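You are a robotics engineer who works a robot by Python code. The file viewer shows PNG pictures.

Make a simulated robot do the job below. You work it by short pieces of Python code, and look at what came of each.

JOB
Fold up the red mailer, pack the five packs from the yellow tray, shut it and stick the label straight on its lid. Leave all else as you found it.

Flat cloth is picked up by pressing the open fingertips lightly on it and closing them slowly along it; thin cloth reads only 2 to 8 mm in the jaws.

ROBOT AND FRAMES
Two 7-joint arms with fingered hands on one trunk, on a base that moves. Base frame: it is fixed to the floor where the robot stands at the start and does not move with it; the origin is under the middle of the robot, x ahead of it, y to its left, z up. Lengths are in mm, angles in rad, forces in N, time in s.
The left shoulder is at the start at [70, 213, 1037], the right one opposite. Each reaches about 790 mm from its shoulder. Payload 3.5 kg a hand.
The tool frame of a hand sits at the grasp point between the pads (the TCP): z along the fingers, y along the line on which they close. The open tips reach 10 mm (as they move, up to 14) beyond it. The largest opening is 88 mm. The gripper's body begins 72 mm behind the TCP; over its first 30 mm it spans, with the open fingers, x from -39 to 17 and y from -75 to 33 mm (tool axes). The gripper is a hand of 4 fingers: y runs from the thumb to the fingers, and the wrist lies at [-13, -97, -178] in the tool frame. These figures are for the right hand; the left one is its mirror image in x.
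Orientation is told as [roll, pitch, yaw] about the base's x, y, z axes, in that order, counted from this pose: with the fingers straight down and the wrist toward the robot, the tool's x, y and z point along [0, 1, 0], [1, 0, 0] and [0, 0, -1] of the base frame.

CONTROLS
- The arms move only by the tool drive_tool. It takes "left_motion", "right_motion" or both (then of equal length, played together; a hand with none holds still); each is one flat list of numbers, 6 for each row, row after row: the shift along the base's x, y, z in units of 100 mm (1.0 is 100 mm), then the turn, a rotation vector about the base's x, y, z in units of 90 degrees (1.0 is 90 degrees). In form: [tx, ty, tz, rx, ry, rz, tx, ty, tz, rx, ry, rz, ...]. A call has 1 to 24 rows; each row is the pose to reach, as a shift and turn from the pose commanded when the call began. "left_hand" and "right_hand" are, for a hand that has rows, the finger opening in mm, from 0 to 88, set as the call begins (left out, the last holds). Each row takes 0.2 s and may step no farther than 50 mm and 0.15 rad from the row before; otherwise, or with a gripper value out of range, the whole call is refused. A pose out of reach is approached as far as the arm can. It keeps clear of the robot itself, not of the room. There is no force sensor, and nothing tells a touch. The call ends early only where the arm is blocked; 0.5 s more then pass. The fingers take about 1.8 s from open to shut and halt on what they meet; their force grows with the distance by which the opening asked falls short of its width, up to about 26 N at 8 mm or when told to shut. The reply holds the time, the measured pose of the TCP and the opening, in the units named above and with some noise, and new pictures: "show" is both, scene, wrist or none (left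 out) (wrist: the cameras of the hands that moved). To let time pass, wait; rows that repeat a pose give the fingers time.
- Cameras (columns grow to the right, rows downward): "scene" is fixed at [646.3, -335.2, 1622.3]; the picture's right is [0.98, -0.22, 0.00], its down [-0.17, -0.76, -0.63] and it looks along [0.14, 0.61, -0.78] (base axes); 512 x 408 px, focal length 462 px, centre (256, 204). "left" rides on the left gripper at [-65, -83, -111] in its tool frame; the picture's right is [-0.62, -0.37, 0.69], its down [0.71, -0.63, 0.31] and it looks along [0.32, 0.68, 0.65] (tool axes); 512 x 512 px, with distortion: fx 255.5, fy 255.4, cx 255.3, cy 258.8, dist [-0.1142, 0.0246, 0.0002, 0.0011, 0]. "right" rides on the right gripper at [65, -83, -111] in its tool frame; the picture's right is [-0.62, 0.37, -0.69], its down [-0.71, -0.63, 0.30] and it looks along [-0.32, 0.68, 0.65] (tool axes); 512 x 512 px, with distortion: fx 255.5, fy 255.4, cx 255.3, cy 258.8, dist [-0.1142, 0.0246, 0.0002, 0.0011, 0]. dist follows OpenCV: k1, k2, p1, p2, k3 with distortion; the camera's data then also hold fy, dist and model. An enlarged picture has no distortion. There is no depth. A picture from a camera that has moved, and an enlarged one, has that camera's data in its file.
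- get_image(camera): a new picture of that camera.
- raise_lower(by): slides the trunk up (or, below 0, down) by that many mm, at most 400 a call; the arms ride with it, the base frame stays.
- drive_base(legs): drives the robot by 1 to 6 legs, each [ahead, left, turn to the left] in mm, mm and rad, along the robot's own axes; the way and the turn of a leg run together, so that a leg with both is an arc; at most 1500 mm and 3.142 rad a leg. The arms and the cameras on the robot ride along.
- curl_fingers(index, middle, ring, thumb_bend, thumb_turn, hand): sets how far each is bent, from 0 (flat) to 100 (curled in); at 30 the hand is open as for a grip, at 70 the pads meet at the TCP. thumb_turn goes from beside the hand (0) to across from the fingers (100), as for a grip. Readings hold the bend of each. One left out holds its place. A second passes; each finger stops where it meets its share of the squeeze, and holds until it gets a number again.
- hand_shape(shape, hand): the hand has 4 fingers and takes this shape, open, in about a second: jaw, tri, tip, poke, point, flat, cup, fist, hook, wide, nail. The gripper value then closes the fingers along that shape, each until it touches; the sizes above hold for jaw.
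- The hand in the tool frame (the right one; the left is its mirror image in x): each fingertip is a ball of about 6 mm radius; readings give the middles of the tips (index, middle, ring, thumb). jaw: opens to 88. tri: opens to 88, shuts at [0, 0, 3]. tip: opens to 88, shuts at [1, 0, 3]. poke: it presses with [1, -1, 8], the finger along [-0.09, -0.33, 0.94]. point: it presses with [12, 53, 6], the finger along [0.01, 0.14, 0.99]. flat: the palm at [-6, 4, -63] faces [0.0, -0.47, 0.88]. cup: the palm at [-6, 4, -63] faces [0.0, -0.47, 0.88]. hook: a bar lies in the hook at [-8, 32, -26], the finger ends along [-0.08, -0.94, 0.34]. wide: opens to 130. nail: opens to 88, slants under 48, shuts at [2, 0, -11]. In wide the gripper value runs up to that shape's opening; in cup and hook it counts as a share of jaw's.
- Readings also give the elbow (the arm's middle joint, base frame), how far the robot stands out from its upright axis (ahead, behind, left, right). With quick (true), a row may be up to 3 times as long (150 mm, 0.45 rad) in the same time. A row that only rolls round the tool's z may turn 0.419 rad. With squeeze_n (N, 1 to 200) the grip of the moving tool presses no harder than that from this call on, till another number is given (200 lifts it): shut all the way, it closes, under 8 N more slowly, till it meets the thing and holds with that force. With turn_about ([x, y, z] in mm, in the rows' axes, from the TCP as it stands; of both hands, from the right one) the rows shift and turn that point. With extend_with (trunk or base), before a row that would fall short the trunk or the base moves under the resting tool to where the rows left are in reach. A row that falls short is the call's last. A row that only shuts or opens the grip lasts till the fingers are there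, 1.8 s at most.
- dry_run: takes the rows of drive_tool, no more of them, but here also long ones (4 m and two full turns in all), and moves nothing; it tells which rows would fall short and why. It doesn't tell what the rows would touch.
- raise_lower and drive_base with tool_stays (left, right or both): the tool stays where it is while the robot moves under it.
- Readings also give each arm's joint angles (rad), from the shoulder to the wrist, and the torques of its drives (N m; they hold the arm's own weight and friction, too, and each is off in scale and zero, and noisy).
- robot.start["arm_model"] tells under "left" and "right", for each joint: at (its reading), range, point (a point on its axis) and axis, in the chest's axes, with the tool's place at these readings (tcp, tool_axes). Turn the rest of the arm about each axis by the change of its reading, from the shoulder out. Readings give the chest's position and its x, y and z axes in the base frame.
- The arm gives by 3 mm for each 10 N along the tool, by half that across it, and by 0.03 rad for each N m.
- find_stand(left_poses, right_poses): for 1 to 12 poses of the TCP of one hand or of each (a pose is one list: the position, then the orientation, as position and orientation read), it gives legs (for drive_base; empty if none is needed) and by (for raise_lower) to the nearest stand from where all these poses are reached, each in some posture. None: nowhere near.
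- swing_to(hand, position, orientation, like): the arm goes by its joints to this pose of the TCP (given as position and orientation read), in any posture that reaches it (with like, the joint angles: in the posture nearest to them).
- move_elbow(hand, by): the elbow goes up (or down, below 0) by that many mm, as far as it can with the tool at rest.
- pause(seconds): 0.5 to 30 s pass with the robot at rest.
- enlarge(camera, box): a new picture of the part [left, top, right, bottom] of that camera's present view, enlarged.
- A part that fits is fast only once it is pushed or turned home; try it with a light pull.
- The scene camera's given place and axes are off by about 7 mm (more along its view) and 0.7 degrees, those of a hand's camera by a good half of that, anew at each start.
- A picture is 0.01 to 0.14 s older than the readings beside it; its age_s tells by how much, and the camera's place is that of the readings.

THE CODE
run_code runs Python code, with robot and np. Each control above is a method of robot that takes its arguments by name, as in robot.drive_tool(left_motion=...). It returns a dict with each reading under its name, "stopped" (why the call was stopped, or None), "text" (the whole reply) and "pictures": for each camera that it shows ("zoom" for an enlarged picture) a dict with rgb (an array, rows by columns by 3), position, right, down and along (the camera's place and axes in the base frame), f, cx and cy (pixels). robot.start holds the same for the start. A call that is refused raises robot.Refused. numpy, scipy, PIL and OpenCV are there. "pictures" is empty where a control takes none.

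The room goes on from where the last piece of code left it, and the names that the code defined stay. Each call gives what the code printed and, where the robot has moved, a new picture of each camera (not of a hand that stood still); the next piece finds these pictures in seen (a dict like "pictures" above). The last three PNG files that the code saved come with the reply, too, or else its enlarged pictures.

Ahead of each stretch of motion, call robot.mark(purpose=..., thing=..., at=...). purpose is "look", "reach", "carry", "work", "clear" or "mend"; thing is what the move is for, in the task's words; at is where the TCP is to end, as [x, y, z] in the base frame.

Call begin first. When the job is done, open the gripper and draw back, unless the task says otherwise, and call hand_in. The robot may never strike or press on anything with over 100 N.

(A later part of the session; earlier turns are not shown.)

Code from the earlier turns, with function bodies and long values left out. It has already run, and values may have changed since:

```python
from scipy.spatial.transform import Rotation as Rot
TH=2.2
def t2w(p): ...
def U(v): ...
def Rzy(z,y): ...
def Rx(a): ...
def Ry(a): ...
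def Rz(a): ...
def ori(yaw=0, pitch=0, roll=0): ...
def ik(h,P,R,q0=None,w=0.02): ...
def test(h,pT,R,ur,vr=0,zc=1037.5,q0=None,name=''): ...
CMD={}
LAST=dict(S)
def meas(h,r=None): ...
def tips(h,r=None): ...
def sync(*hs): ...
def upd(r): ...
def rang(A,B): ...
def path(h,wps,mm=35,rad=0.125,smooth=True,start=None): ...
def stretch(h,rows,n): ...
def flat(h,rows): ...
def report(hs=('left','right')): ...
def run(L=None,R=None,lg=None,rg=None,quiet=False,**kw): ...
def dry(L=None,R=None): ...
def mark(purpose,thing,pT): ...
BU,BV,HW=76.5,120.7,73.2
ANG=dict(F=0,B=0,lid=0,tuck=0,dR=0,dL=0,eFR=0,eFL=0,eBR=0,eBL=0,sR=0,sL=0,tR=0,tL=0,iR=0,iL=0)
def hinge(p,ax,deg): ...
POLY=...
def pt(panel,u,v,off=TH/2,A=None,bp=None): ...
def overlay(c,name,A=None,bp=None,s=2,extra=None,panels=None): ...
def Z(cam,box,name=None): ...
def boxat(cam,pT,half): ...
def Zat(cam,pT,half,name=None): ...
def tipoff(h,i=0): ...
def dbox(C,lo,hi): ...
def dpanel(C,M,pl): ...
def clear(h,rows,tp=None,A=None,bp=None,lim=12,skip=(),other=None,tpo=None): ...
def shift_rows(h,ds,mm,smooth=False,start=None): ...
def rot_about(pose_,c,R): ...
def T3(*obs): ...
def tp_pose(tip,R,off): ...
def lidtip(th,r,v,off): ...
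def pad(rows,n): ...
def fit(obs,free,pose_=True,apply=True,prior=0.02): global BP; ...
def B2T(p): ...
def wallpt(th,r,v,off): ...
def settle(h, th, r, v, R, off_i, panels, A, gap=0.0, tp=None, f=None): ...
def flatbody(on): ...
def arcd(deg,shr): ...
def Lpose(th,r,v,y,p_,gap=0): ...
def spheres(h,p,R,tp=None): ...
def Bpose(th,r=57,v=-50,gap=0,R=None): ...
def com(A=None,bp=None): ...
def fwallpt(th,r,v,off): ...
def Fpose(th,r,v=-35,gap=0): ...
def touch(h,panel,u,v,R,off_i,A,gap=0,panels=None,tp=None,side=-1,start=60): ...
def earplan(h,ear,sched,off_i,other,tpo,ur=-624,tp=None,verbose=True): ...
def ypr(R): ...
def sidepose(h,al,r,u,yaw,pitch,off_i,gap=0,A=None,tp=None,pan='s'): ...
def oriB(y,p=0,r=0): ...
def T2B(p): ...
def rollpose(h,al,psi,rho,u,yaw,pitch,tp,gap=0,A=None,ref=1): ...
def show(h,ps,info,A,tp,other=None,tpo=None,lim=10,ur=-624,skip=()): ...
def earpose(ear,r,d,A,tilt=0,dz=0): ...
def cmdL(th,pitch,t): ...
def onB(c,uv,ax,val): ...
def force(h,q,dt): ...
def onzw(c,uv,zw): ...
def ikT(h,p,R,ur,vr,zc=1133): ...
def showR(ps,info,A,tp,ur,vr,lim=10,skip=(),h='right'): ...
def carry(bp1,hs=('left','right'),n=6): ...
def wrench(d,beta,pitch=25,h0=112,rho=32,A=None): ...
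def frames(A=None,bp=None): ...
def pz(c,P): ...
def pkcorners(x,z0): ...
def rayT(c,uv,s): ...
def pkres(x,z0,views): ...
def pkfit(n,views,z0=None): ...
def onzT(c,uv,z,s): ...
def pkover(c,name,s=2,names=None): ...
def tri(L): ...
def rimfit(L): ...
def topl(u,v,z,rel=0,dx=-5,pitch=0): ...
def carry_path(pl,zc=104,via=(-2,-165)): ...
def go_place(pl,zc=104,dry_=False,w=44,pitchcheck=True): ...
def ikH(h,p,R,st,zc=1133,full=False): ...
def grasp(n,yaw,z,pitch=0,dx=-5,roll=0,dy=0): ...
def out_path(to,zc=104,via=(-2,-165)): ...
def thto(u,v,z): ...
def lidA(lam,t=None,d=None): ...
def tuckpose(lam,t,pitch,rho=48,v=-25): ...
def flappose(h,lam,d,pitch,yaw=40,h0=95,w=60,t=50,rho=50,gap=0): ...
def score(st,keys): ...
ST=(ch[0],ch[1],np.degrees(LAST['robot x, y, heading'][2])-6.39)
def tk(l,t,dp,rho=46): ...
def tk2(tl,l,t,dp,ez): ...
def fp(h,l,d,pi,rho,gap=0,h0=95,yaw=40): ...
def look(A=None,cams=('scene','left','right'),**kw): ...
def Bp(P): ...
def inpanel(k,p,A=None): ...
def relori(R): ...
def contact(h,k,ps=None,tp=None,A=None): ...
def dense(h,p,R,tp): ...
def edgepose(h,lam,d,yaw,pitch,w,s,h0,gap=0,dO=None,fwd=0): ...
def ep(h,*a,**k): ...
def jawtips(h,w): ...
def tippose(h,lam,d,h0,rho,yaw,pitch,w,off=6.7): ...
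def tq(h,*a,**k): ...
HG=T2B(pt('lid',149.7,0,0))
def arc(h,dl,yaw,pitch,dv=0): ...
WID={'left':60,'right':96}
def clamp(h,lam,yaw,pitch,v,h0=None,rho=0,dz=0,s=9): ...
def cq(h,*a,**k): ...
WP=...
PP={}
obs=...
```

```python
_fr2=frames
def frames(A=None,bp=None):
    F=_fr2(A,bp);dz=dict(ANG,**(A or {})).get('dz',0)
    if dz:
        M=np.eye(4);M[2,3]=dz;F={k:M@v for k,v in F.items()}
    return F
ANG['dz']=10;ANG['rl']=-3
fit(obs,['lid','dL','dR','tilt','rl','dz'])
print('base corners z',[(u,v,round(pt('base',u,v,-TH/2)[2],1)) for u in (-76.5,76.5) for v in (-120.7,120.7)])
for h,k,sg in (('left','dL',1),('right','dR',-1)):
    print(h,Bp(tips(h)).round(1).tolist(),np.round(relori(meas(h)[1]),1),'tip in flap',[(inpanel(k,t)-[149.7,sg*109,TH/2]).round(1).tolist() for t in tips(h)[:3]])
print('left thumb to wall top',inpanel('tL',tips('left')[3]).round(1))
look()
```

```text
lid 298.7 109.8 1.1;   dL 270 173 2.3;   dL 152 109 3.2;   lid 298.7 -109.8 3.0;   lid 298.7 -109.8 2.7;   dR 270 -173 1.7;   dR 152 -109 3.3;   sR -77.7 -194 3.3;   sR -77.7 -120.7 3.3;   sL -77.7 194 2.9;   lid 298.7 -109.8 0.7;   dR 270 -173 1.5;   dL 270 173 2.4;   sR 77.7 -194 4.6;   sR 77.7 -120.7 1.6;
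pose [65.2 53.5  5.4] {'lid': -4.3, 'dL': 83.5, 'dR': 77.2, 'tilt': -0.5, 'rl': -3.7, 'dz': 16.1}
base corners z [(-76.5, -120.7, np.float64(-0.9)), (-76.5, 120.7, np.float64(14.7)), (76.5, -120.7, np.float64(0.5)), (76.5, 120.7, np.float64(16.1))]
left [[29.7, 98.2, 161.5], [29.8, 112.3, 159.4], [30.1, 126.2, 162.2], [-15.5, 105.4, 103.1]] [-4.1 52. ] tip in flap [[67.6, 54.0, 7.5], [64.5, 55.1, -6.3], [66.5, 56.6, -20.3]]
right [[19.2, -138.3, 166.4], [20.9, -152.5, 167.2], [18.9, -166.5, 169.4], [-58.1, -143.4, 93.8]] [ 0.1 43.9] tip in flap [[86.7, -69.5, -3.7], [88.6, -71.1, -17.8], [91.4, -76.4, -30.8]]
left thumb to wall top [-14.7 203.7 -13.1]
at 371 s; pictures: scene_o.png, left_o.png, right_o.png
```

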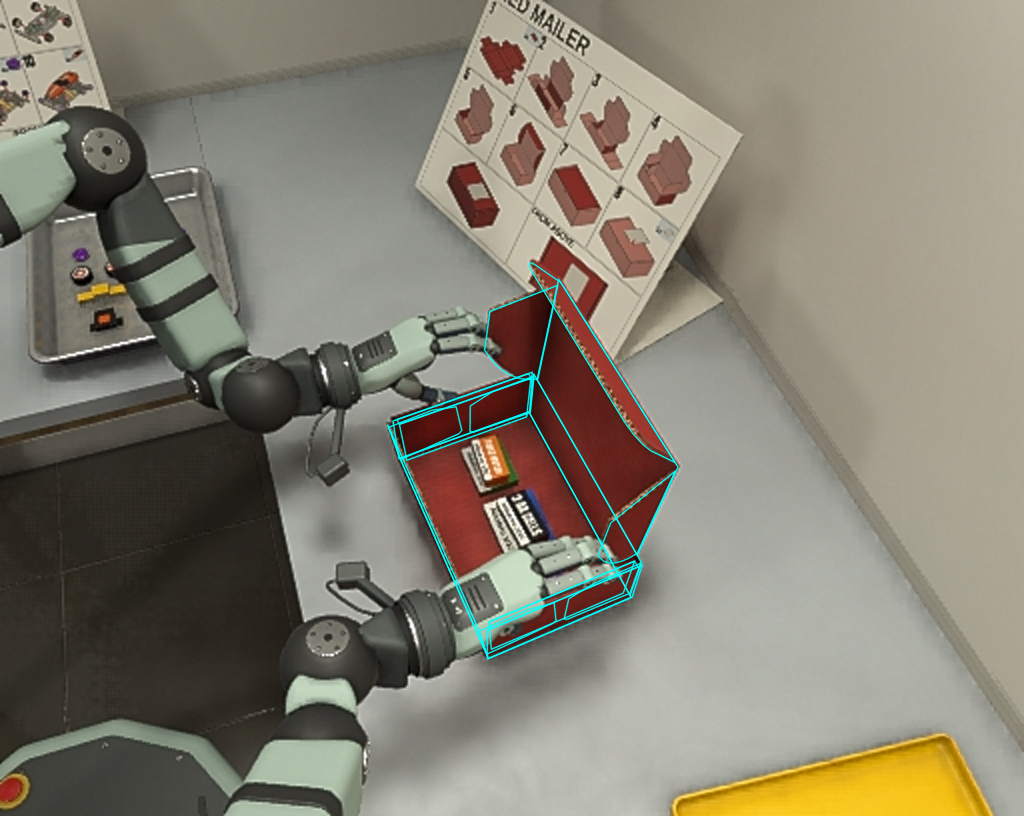

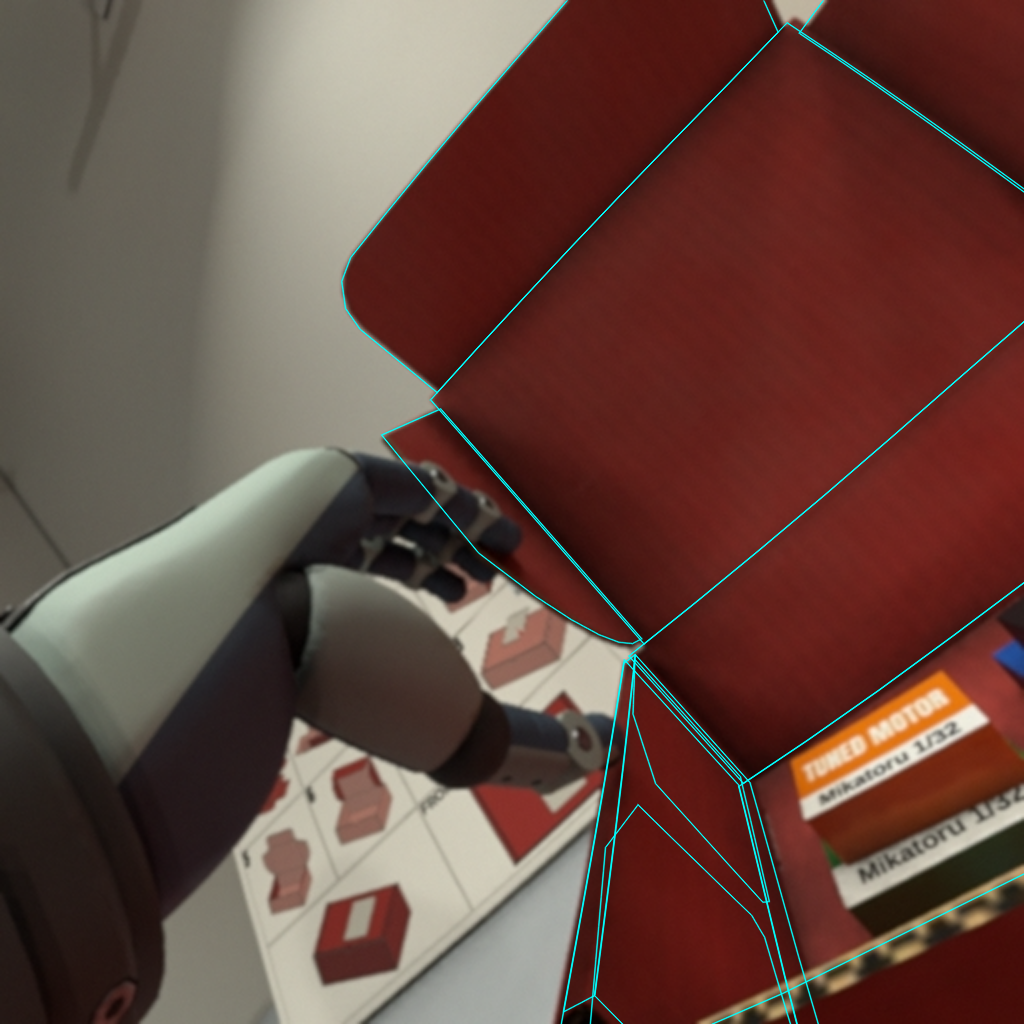

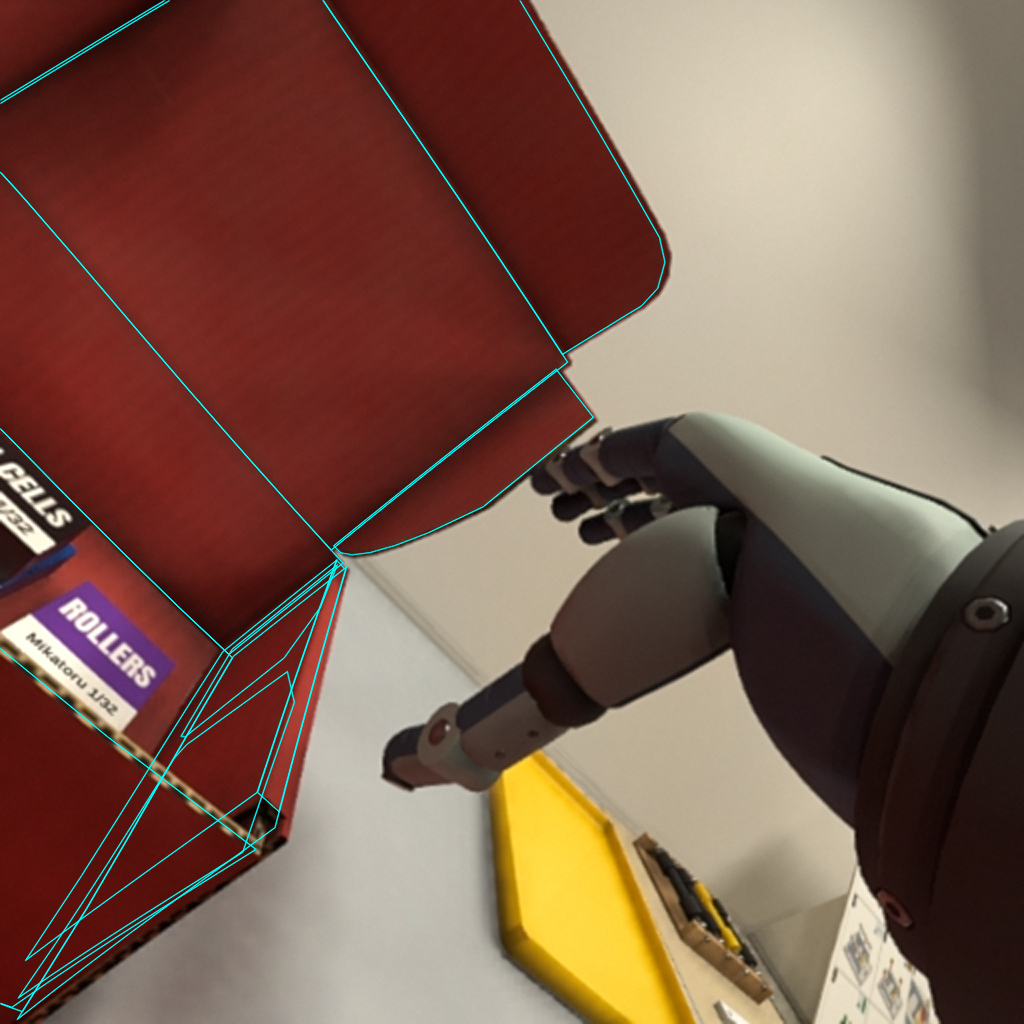

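```python
ERR={h:meas(h)[0]-CMD[h][0] for h in ('left','right')}
def tw(h,P,yaw,pitch,i=0):
    ps=tp_pose(B2T(P),oriB(yaw,pitch),jawtips(h,WID[h])[i]);return (ps[0]-ERR[h],ps[1])
Pl=path('left',[tw('left',(29,111,145),-16,52),tw('left',(26,119,128),-20,51),tw('left',(16,128,117),-20,50),tw('left',(12,168,130),-12,52)],mm=11)
Pr=path('right',[tw('right',(6,-146,164),2,44),tw('right',(10,-172,158),5,44)],mm=9)
A0=dict(lidA(-1,44,47),tilt=0,rl=0,dz=0)
for p,R in Pl: print(T2B(p+ERR['left']+R@jawtips('left',60)[0]).round(0),T2B(p+ERR['left']+R@jawtips('left',60)[3]).round(0))
clear('left',[(p+ERR['left'],R) for p,R in Pl],jawtips('left',60),A0,skip=('dL',))
print(len(Pl),len(Pr))
mark('mend','left dust flap of the red mailer',Pl[-1][0])
run(L=Pl,R=pad(Pr,len(Pl)))
ANG.update(A0);look()
```

```text
[ 29. 104. 155.] [-15. 116.  98.]
[ 29. 109. 148.] [-14. 125.  91.]
[ 29. 114. 140.] [-13. 132.  83.]
[ 27. 118. 131.] [-15. 138.  75.]
[ 23. 122. 123.] [-20. 143.  67.]
[ 16. 127. 117.] [-26. 148.  62.]
[ 14. 135. 117.] [-29. 155.  62.]
[ 12. 145. 119.] [-31. 162.  63.]
[ 11. 156. 123.] [-32. 172.  66.]
[ 12. 168. 130.] [-31. 182.  73.]
left 10 rows; near: {'sL': (7.4, 't1', 2), 'tL': (7.4, 't1', 2)}
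10 5
left p [ 36.9 231.2 102.9] err [-2.9  1.1  0.5] aerr 0.3 w 59.6 q [1.59, 0.83, 0.48, 1.8, -1.21, 0.73, -1.8]
   tips [[61.3, 223.6, 129.0], [62.3, 237.8, 129.4], [62.5, 251.5, 131.1], [15.8, 232.6, 72.1]] bend [43.0, 43.0, 43.0, 44.0, 99.0]
right p [  53.  -128.4  118.6] err [-1.3  3.   2.8] aerr 0.2 w 97.1 q [1.73, 0.55, 0.64, 1.84, -0.68, 0.99, -1.46]
   tips [[89.7, -114.6, 156.5], [93.5, -130.2, 155.9], [94.1, -144.3, 158.2], [14.3, -136.2, 82.3]] bend [28.0, 27.0, 27.0, 17.0, 97.0]
at 374 s; pictures: scene, right, left, scene_o.png, left_o.png, right_o.png
```

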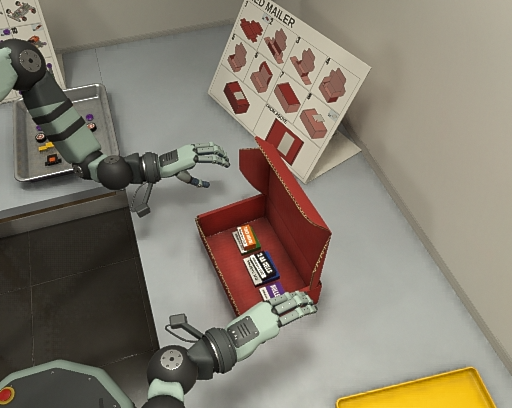

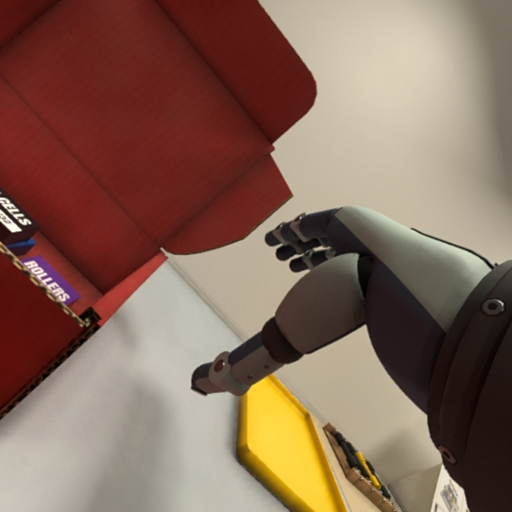

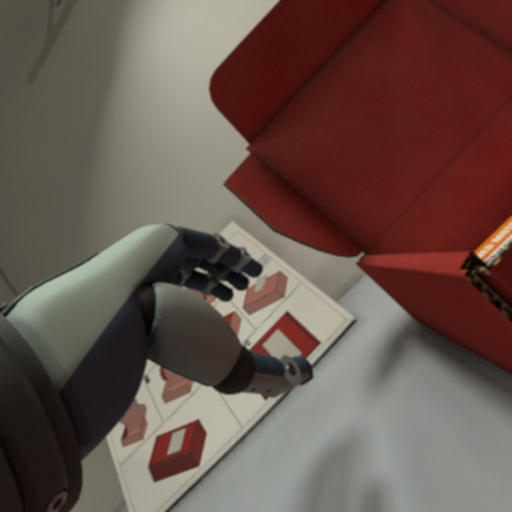

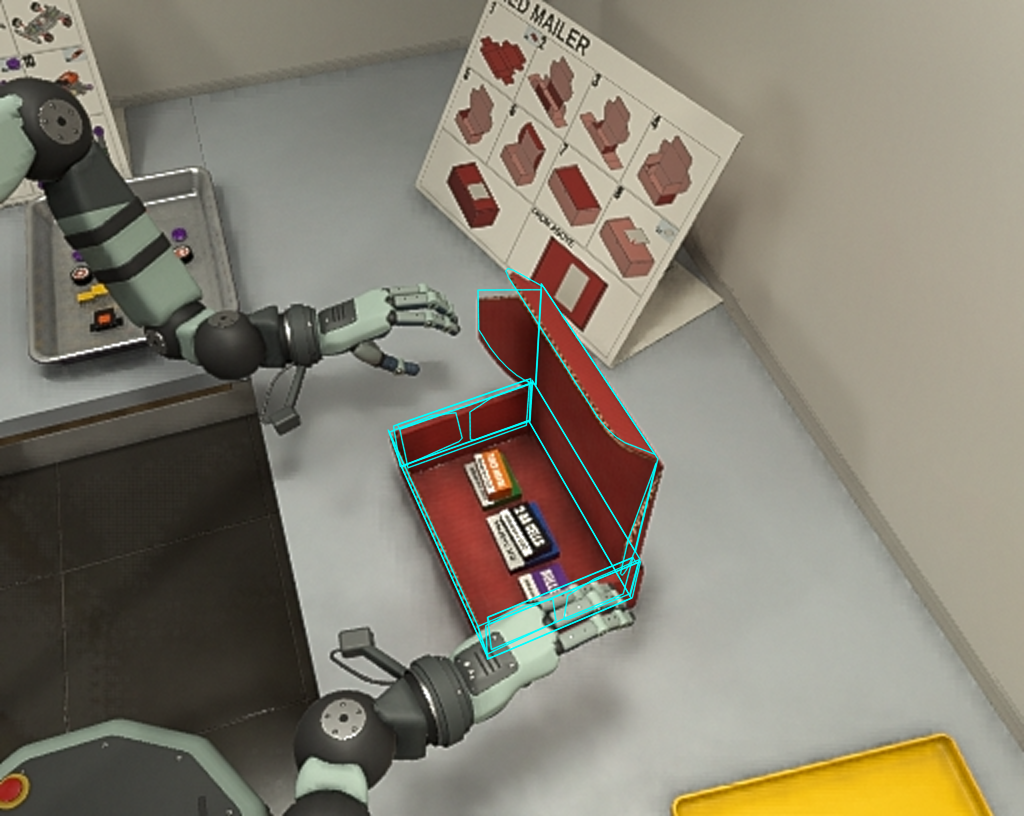

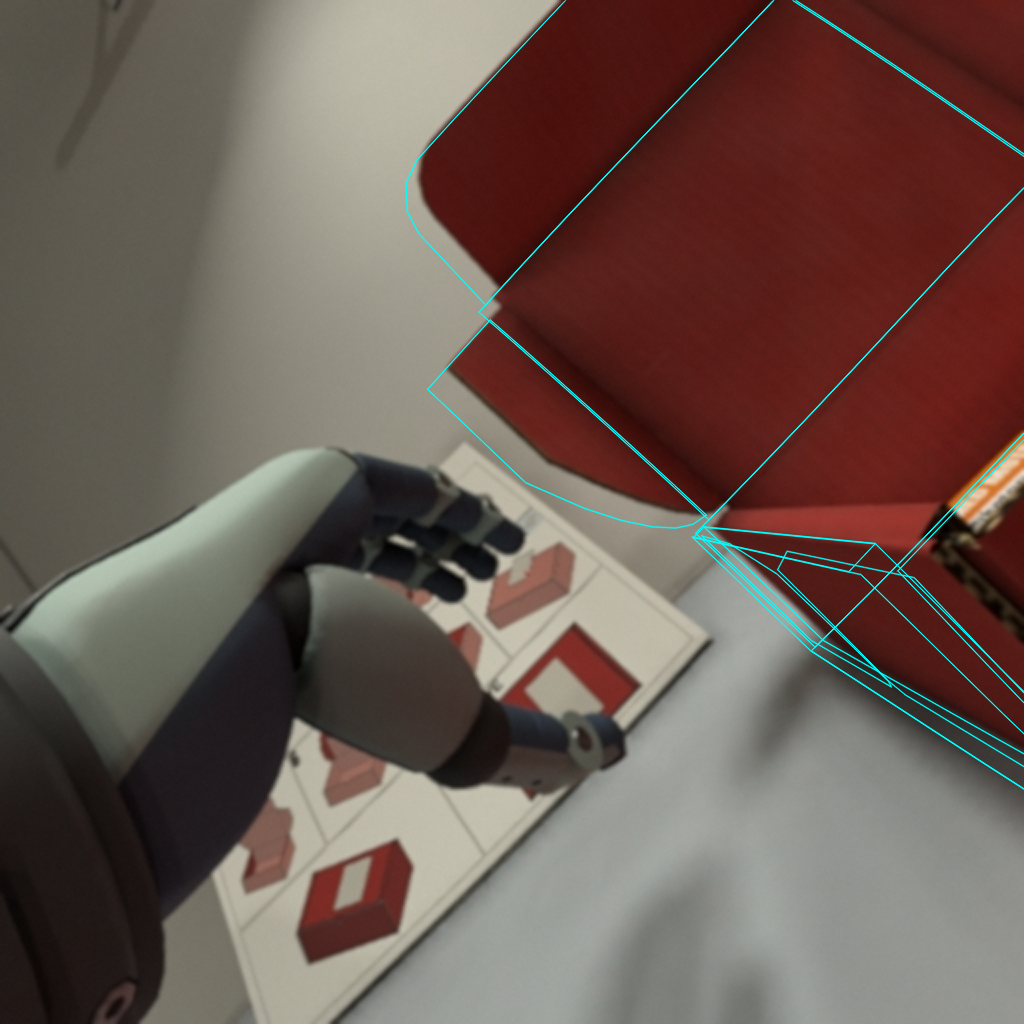

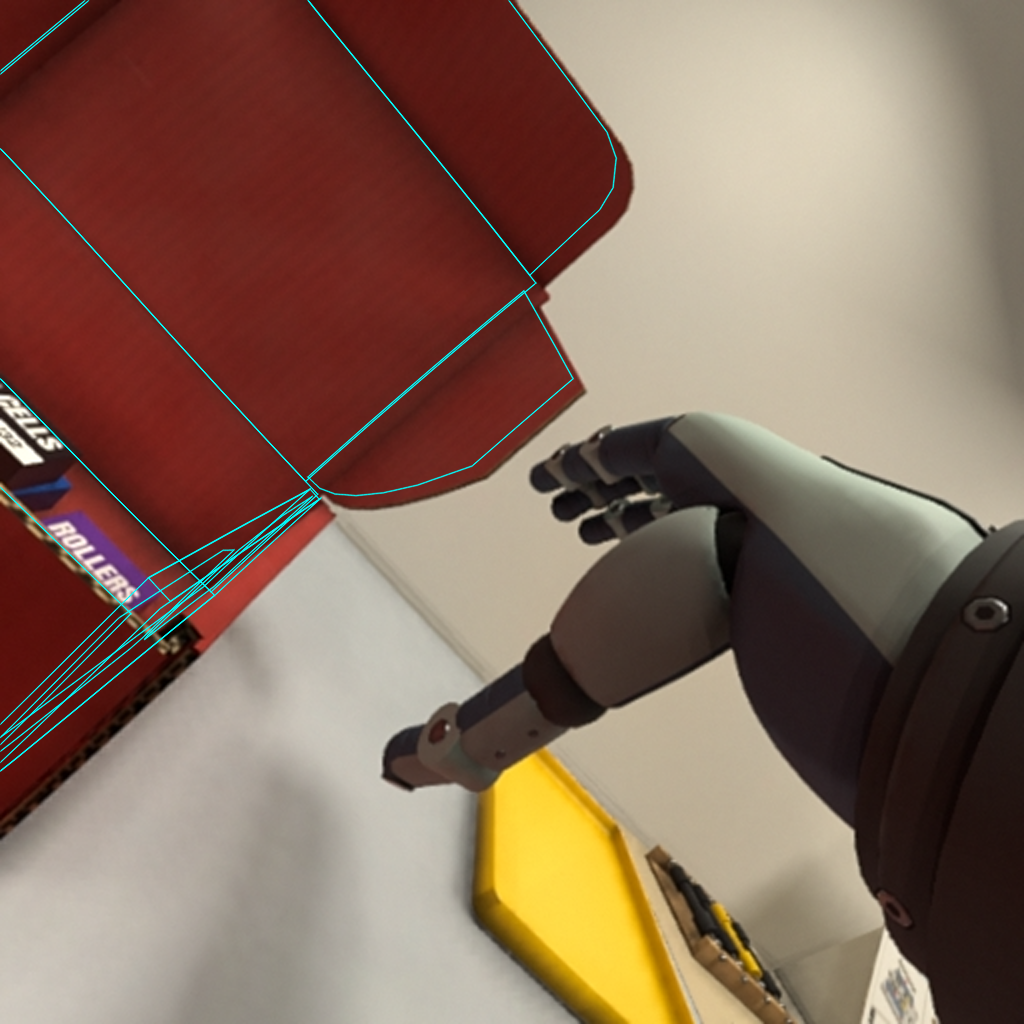

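```python
obs=[(c_left,('lid',298.7,109.8),(492,297)),(c_left,('dL',270,173),(449,368)),(c_left,('dL',214.5,173),(548,459)),(c_left,('dL',152,109),(726,506)),
(c_right,('lid',298.7,-109.8),(550,298)),(c_right,('dR',270,-173),(584,391)),(c_right,('dR',214.5,-173),(482,478)),(c_right,('dR',152,-109),(322,496)),(c_right,('sR',-77.7,-194),(198,653)),(c_right,('sR',77.7,-194),(333,516)),
(c_scene,('sL',-77.7,194),(391,433)),(c_scene,('lid',298.7,-109.8),(662,467)),(c_scene,('dL',270,173),(479,294)),(c_scene,('sR',77.7,-194),(642,567))]
fit(obs,['lid','dL','dR'])
ERR={h:meas(h)[0]-CMD[h][0] for h in ('left','right')};print(ERR)
H0={'left':84,'right':88}
for h in ('left','right'):
    k='dL' if h=='left' else 'dR';tp=jawtips(h,WID[h]);pi=52 if h=='left' else 44
    print(h,T2B(tips(h)[0]).round(0),'edge',T2B(pt(k,149.7+100,173*(1 if h=='left' else -1),0)).round(0))
    for w in [(-1,8,pi,160,None,-14),(-1,6,pi,150,None,-10),(-1,4,pi,135,None,-3),(-1,2.5,pi,120,None,2),(-1,2,pi,113.7,None,2)]:
        p,R=clamp(h,*w);C,rr,N=dense(h,p,R,tp);inside=False
        for d in range(40,110):
            dd=dpanel(C,frames(lidA(-1,44,d))[k],POLY[k])-rr
            if dd.min()<-1.5: inside=True
            elif inside or d>60 and w[3]>145: break
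        print(w,ikH(h,p,R,ST,1130),T2B(p+R@tp[0]).round(0),'k1',T2B(C[N.index('k1')]).round(0),'d',d,N[dd.argmin()],'gap at rest',(dpanel(C,frames()[k],POLY[k])-rr).min().round(1))
look()
```

```text
lid 298.7 109.8 0.5;   dL 270 173 3.0;   dL 214.5 173 2.4;   dL 152 109 3.4;   lid 298.7 -109.8 1.2;   dR 270 -173 1.1;   dR 214.5 -173 1.0;   dR 152 -109 2.2;   sR -77.7 -194 1.2;   sR 77.7 -194 1.5;   sL -77.7 194 2.4;   lid 298.7 -109.8 0.7;   dL 270 173 2.8;   sR 77.7 -194 3.2;
pose [63.1 43.4  5.7] {'lid': -0.3, 'dL': 47.9, 'dR': 50.8}
{'left': array([-2.9,  1.1,  0.5]), 'right': array([-1.3,  3. ,  2.8])}
left [ 16. 179. 129.] edge [ 34. 152. 176.]
(-1, 8, 52, 160, None, -14) 0/0.55 [102. 159. 154.] k1 [ 42. 163. 185.] d 43 k1 gap at rest 3.5
(-1, 6, 52, 150, None, -10) 0/0.56 [ 98. 149. 154.] k1 [ 38. 151. 185.] d 54 k1 gap at rest -8.1
(-1, 4, 52, 135, None, -3) 0/0.58 [ 91. 134. 154.] k1 [ 31. 135. 186.] d 72 k1 gap at rest -8.9
(-1, 2.5, 52, 120, None, 2) 0/0.61 [ 86. 120. 154.] k1 [ 26. 118. 186.] d 90 k1 gap at rest -8.0
(-1, 2, 52, 113.7, None, 2) 0/0.62 [ 86. 113. 154.] k1 [ 26. 112. 186.] d 109 i1- gap at rest -8.0
right [  11. -160.  156.] edge [  32. -149.  176.]
(-1, 8, 44, 160, None, -14) 0/0.44 [ 102. -159.  159.] k1 [  37. -163.  184.] d 45 k1 gap at rest 4.2
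(-1, 6, 44, 150, None, -10) 0/0.41 [  98. -149.  159.] k1 [  33. -151.  184.] d 57 k1 gap at rest -8.5
(-1, 4, 44, 135, None, -3) 0/0.33 [  91. -135.  159.] k1 [  26. -134.  185.] d 74 k1 gap at rest -8.7
(-1, 2.5, 44, 120, None, 2) 0/0.38 [  86. -120.  159.] k1 [  21. -118.  185.] d 91 k1 gap at rest -8.0
(-1, 2, 44, 113.7, None, 2) 0/0.35 [  86. -114.  159.] k1 [  21. -111.  185.] d 109 i1- gap at rest -8.0
at 374 s; pictures: scene_o.png, left_o.png, right_o.png
```

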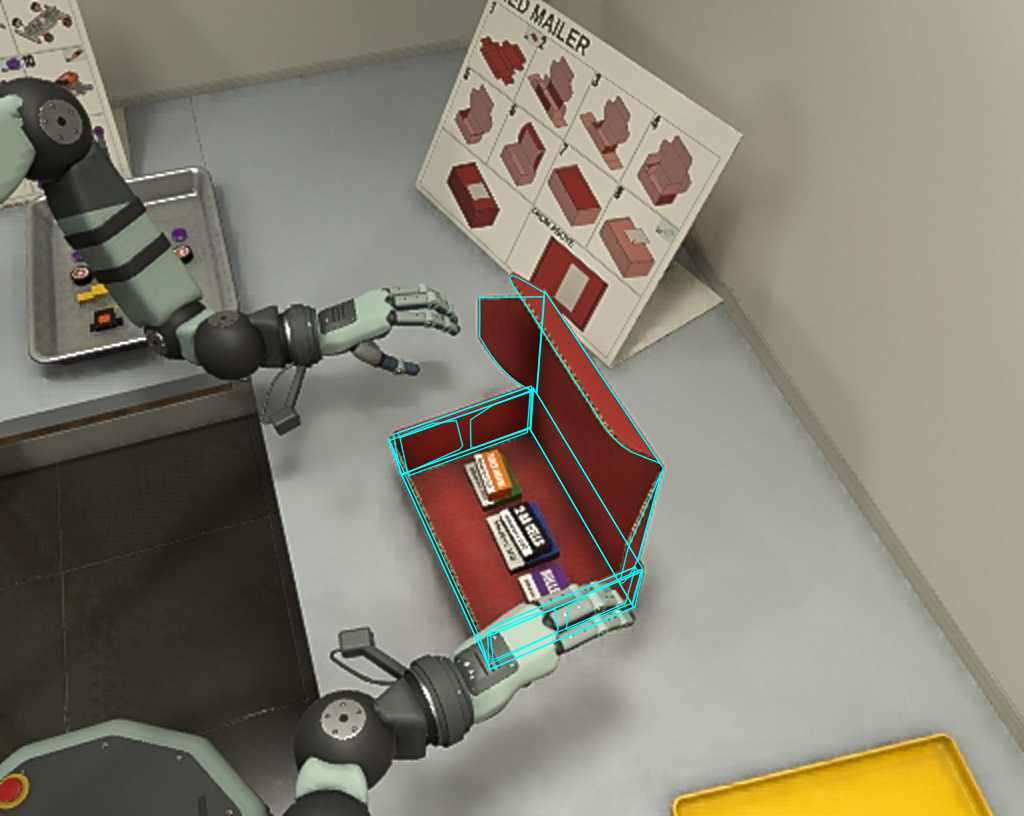

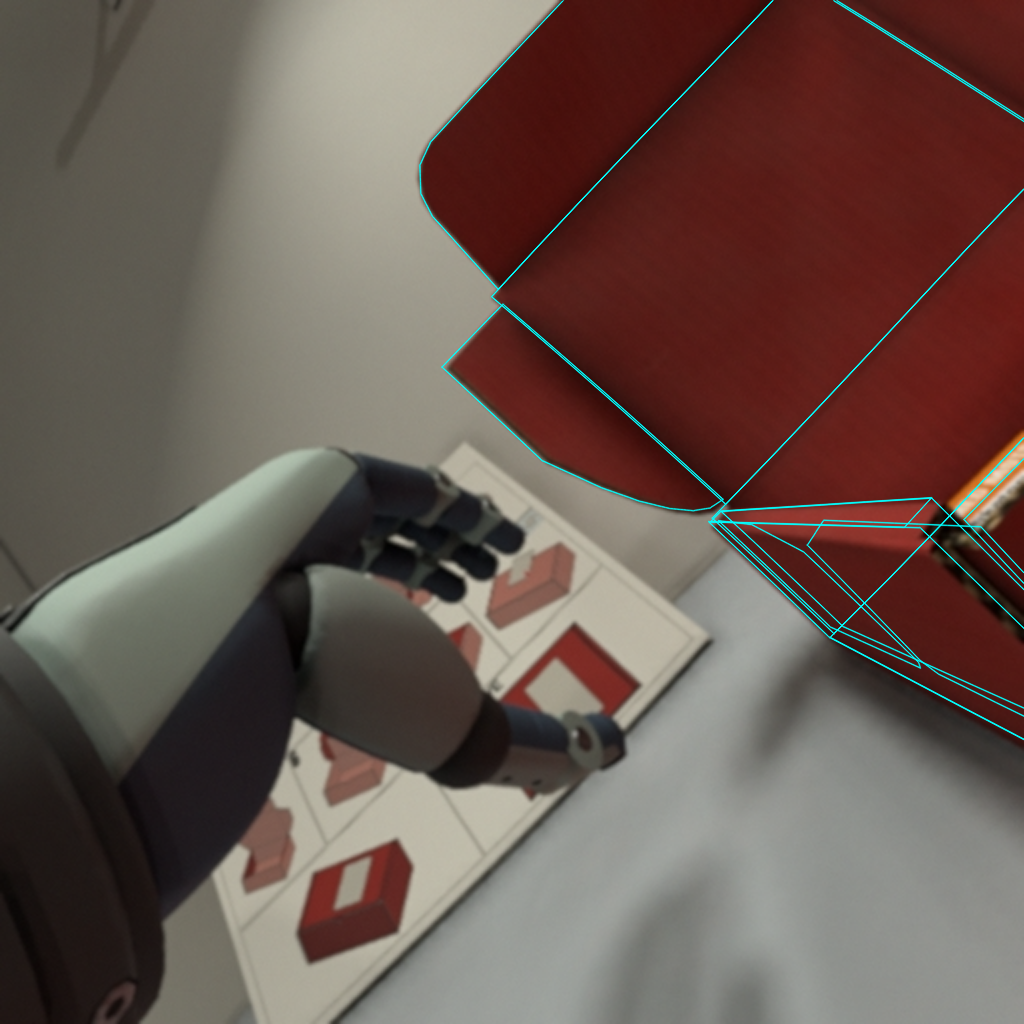

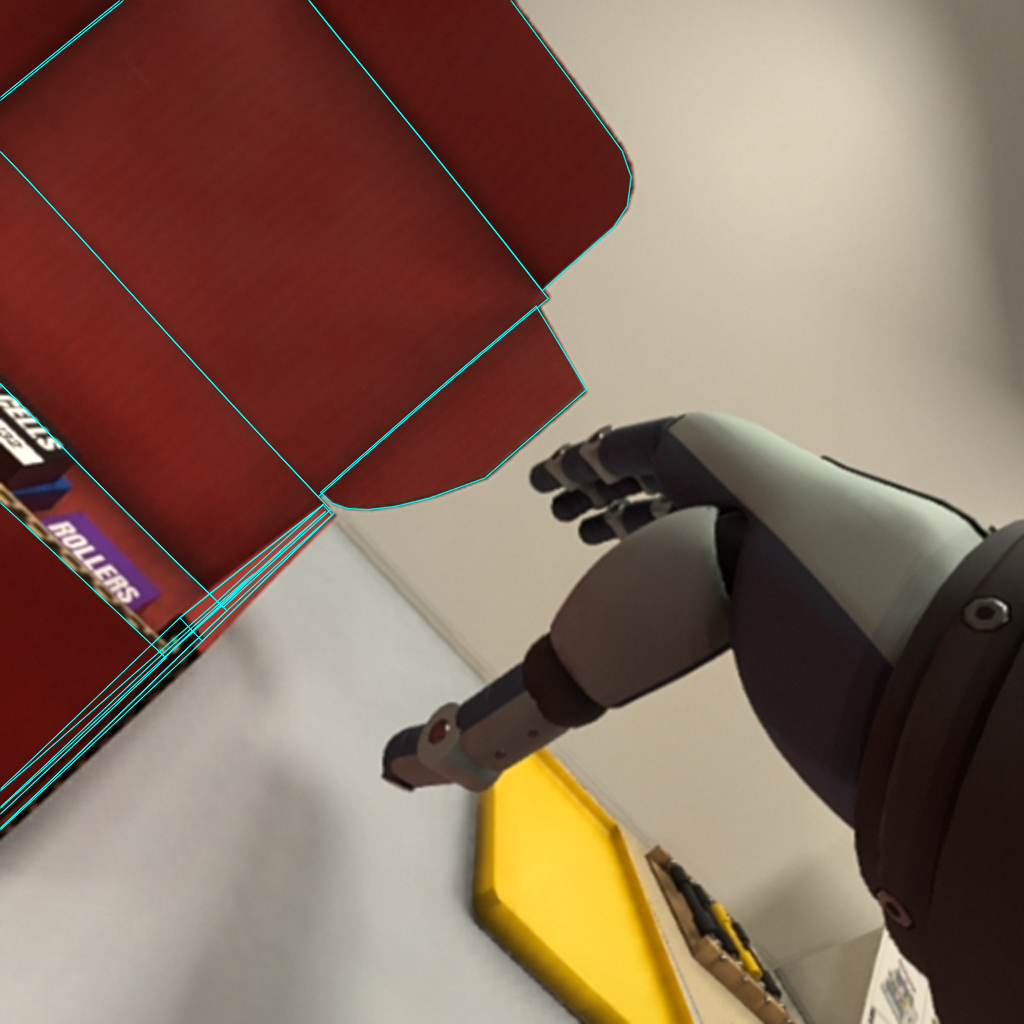

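```python
PP={}
for h,pi,ex,v0 in (('left',52,3,165),('right',44,0,162)):
    sg=1 if h=='left' else -1
    W=[tw(h,(45,sg*(v0+7),146 if h=='left' else 158),-sg*8,pi)]+[cq(h,*w) for w in [(-1,7,pi,v0,None,-13+ex),(-1,6,pi,150,None,-11+ex),(-1,4,pi,135,None,-3+ex),(-1,2.5,pi,120,None,2+ex)]]
    P1=path(h,W[:2],mm=24);P2=path(h,W[2:],mm=11,start=W[1]);PP[h]=P1+P2;print(len(P1),len(P2))
    clear(h,[(p+ERR[h],R) for p,R in P1],jawtips(h,WID[h]),lim=12)
dry(L=PP['left'],R=PP['right'])
```

```text
4 5
left 4 rows; near: {'dL': (5.7, 'k1', 3)}
4 5
right 4 rows; near: {'dR': (4.9, 'k1', 3)}
9 rows: every row is in reach
left fingertips at the last pose, as now bent (base frame): [[811.0, 274.0, 934.0], [808.0, 288.0, 935.0], [803.0, 301.0, 937.0], [764.0, 272.0, 878.0]]
right fingertips at the last pose, as now bent (base frame): [[865.0, 44.0, 942.0], [869.0, 29.0, 941.0], [871.0, 15.0, 943.0], [791.0, 18.0, 867.0]]
at 374 s; pictures: scene
```

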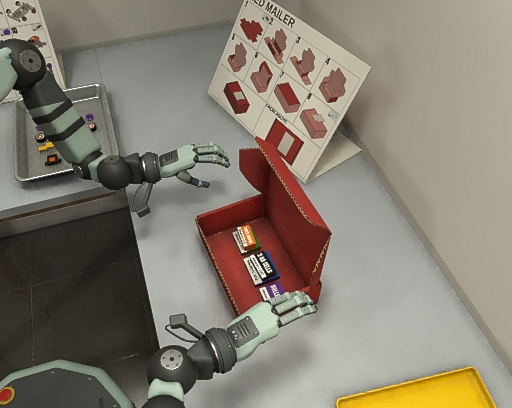

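```python
mark('mend','dust flaps and lid of the red mailer',PP['right'][-1][0])
run(L=PP['left'],R=PP['right'])
ANG.update(lidA(-1,44,90));look()
print(LAST['right_fingertips'],LAST['left_fingertips'])
```

```text
left p [109.2 173.4 127.1] err [-3.2  0.2  0.3] aerr 0.4 w 59.8 q [1.58, 0.61, 0.71, 1.62, -0.87, 1.06, -1.6]
   tips [[134.0, 169.6, 151.9], [133.2, 184.1, 153.6], [131.1, 197.6, 155.3], [88.2, 171.3, 96.3]] bend [43.0, 43.0, 43.0, 44.0, 99.0]
right p [126.  -77.6 122.4] err [1.1 1.9 3.3] aerr 0.2 w 97.1 q [1.63, 0.37, 0.88, 1.5, -0.26, 0.93, -1.18]
   tips [[164.4, -66.9, 159.5], [166.5, -81.1, 159.6], [166.6, -95.2, 161.8], [86.9, -83.8, 86.2]] bend [28.0, 27.0, 27.0, 17.0, 97.0]
[[5.1, 54.2, 0.6], [-9.2, 54.3, 0.6], [-23.2, 54.4, -2.4], [-0.5, -53.6, -1.4]] [[-5.1, 34.7, 4.0], [9.4, 36.0, 2.8], [23.0, 36.5, 0.7], [-0.9, -37.2, 2.5]]
at 376 s; pictures: scene, right, left, scene_o.png, left_o.png, right_o.png
```

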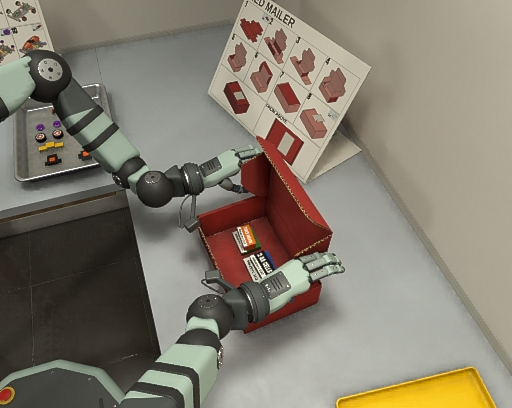

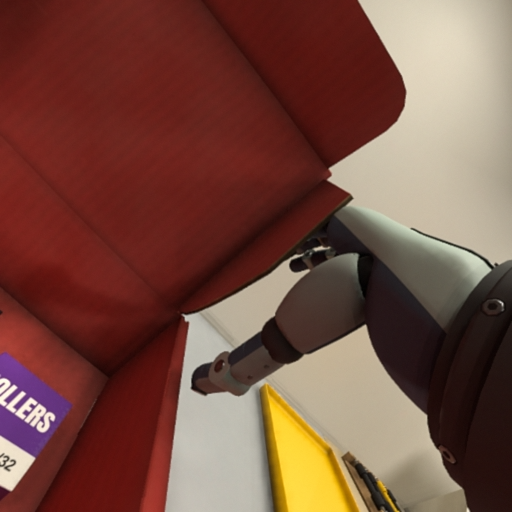

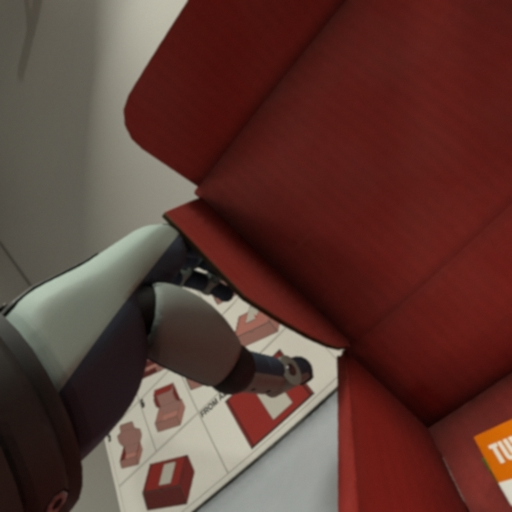

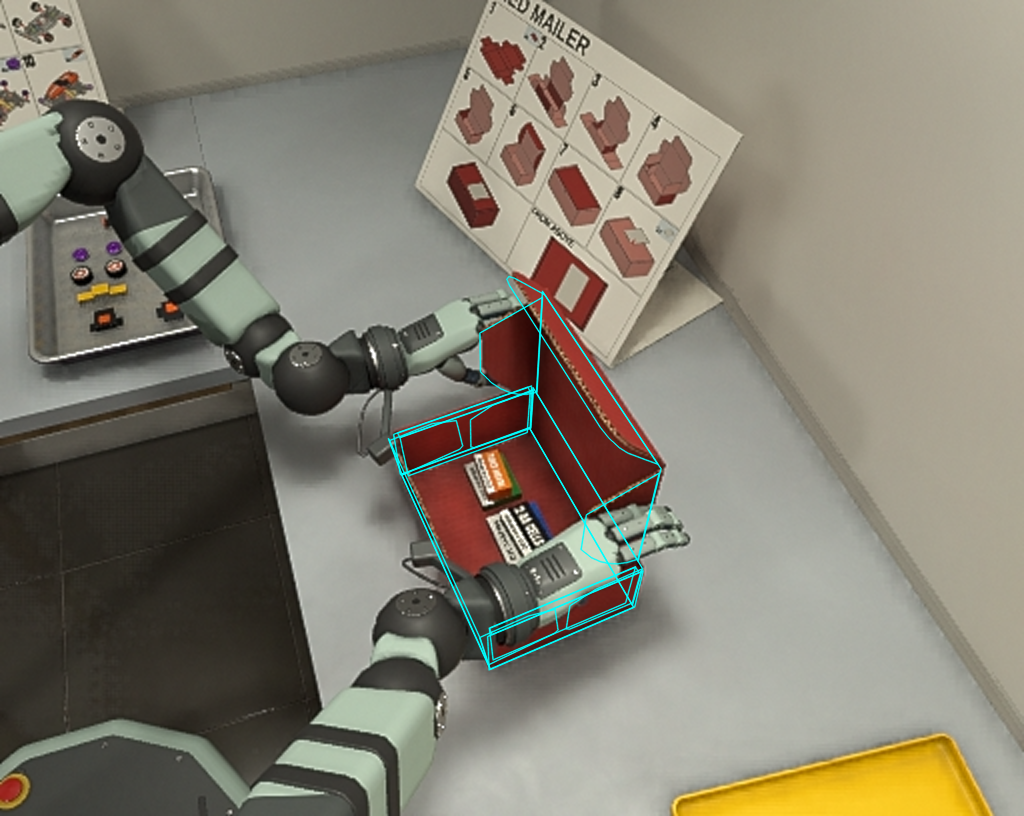

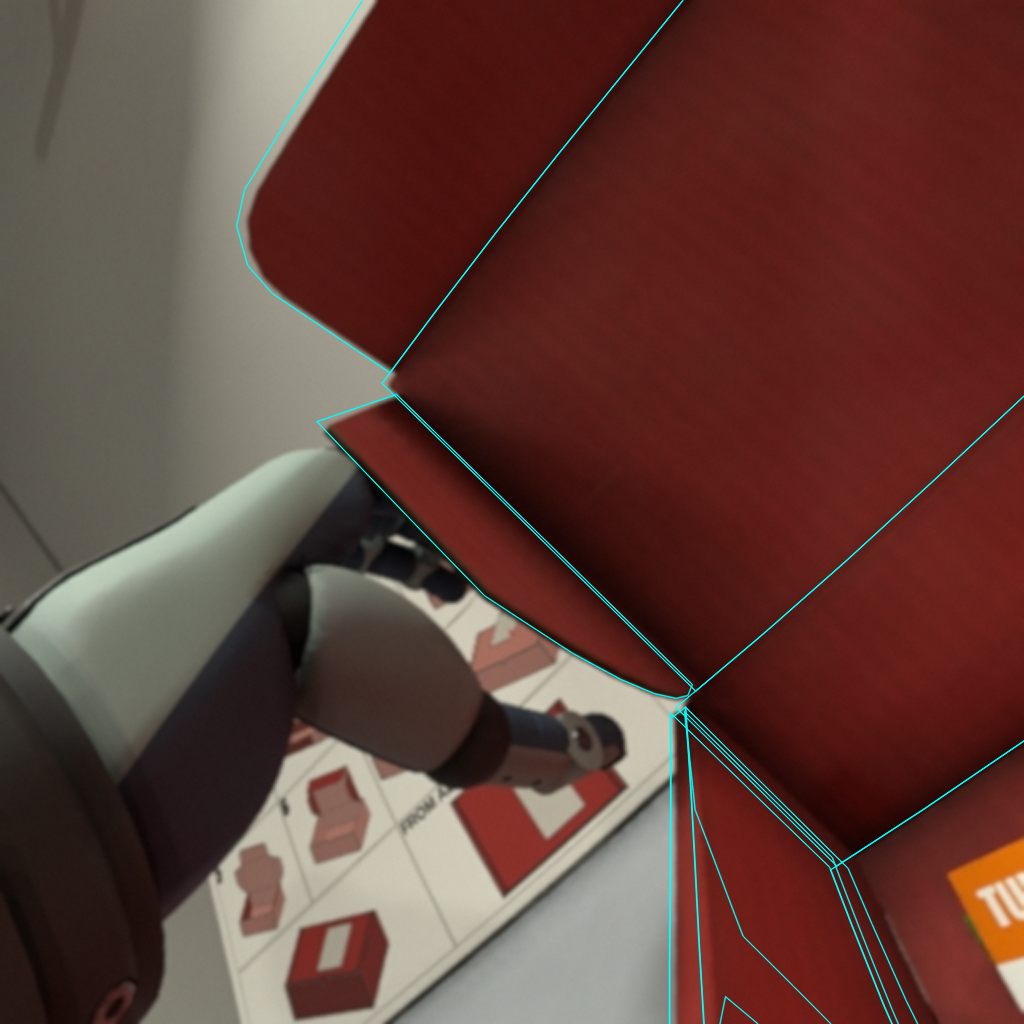

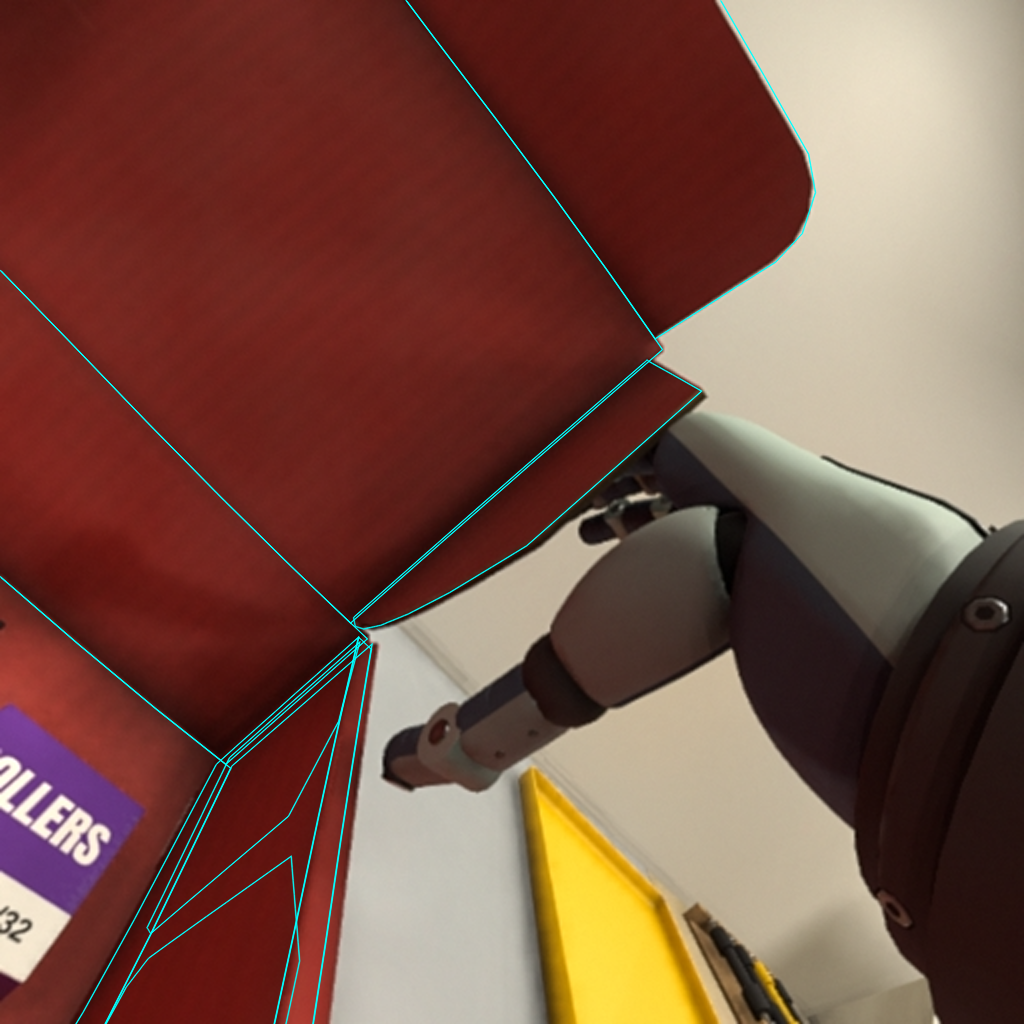

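```python
ERR={h:meas(h)[0]-CMD[h][0] for h in ('left','right')}
def clamp(h,lam,yaw,pitch,v,h0=None,rho=0,dz=0,phi=0,s=9):
    sg=1 if h=='left' else -1;a=np.radians(lam);tp=jawtips(h,WID[h]);h0=H0[h] if h0 is None else h0
    kn=np.array([-sg*5,24,-64.]);e=(kn-tp[0]);e/=np.linalg.norm(e);m=tp[0]+s*e
    P=np.array([HG[0]-h0*np.sin(a)-rho*np.cos(a),sg*v,HG[2]+h0*np.cos(a)-rho*np.sin(a)+dz])
    R=oriB(-sg*yaw,pitch)@Rot.from_rotvec(e*np.radians(-sg*phi)).as_matrix()
    return tp_pose(B2T(P),R,m)
RH={'left':5,'right':2}
SS={'right':[(-1,2,44,0),(15,2.5,45,4),(30,3.5,46,7),(45,6,46,6),(60,9,46,4)],'left':[(-1,2,52,0),(15,2.5,53,3),(30,3.5,53,8),(45,6,53,9),(60,9,53,7)]}
for h in SS:
    print(h,'tip now',T2B(tips(h)[0]).round(1))
    for lam,yaw,pi,ph in SS[h]:
        ps=clamp(h,lam,yaw,pi,113.7,None,RH[h],0,ph);tp=jawtips(h,WID[h]);T_=tp@ps[1].T+ps[0];C,rr,N=spheres(h,*ps,tp)
        print(lam,ikH(h,*ps,ST,1130),'idx',T2B(T_[0]).round(0),'th',T2B(T_[3]).round(0),'k1',T2B(C[N.index('k1')]).round(0),end=' ');clear(h,[ps],tp,lidA(lam,44,90),lim=12,skip=('eFL','eFR','eBL','eBR','iL','iR'))
```

```text
right tip now [  89.9 -119.8  159.5]
-1 0/0.35 idx [  86. -114.  159.] th [   8. -120.   86.] k1 [  21. -111.  185.] right 1 rows; near: {'lid': (-1.1, 'i0.8', 0), 'dR': (-8.4, 'k1', 0), 'sR': (4.2, 't1', 0), 'tR': (4.1, 't1', 0)}
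15 0/0.39 idx [  62. -113.  156.] th [ -14. -127.   81.] k1 [  -4. -111.  180.] right 1 rows; near: {'lid': (-1.6, 'i0.8', 0), 'dR': (-7.8, 'k1', 0), 'sR': (2.2, 't1', 0), 'tR': (2.2, 't1', 0)}
30 0/0.38 idx [  41. -113.  146.] th [ -33. -133.   72.] k1 [ -25. -112.  169.] right 1 rows; near: {'lid': (-2.3, 'i0.8', 0), 'dR': (-6.0, 'i0.33', 0), 'sR': (5.0, 't0.8', 0), 'tR': (5.0, 't0.8', 0)}
45 0/0.32 idx [  23. -113.  132.] th [ -50. -134.   57.] k1 [ -43. -115.  155.] right 1 rows; near: {'lid': (-3.4, 'i1', 0), 'dR': (-4.4, 'i0.6', 0), 'sR': (3.2, 't0.6', 0), 'tR': (3.2, 't0.6', 0)}
60 0/0.28 idx [  10. -113.  114.] th [ -64. -134.   38.] k1 [ -57. -118.  137.] right 1 rows; near: {'F': (2.5, 't0.33', 0), 'lid': (-4.4, 'i1', 0), 'tuck': (6.4, 'k1', 0), 'dR': (-4.0, 'i0.8', 0), 'sR': (2.9, 't0.33', 0), 'tR': (5.8, 't0.33', 0)}
left tip now [ 83.  118.6 151.9]
-1 0/0.62 idx [ 83. 113. 154.] th [ 38. 120.  98.] k1 [ 23. 112. 186.] left 1 rows; near: {'lid': (-2.4, 'i1', 0), 'dL': (-7.6, 'k1', 0)}
15 0/0.56 idx [ 60. 113. 150.] th [ 16. 124.  93.] k1 [ -1. 112. 180.] left 1 rows; near: {'lid': (-3.2, 'i1', 0), 'dL': (-7.1, 'k1', 0), 'sL': (11.8, 't1', 0), 'tL': (11.8, 't1', 0)}
30 0/0.44 idx [ 40. 113. 140.] th [ -3. 131.  84.] k1 [-21. 113. 170.] left 1 rows; near: {'lid': (-3.7, 'i1', 0), 'dL': (-5.6, 'i0.33', 0), 'sL': (7.0, 't1', 0), 'tL': (7.0, 't1', 0)}
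45 0/0.32 idx [ 23. 113. 126.] th [-18. 133.  70.] k1 [-37. 115. 156.] left 1 rows; near: {'lid': (-3.3, 'i1', 0), 'dL': (-4.3, 'i0.6', 0), 'sL': (4.4, 't0.8', 0), 'tL': (4.4, 't0.8', 0)}
60 0/0.25 idx [ 11. 112. 108.] th [-30. 133.  52.] k1 [-49. 118. 138.] left 1 rows; near: {'F': (4.2, 'tbase', 0), 'lid': (-2.0, 'i0.8', 0), 'tuck': (6.8, 'k1', 0), 'dL': (-4.0, 'i0.8', 0), 'sL': (1.3, 't0.33', 0), 'tL': (1.3, 't0.33', 0)}
at 376 s; pictures: none, as the robot has not moved
```

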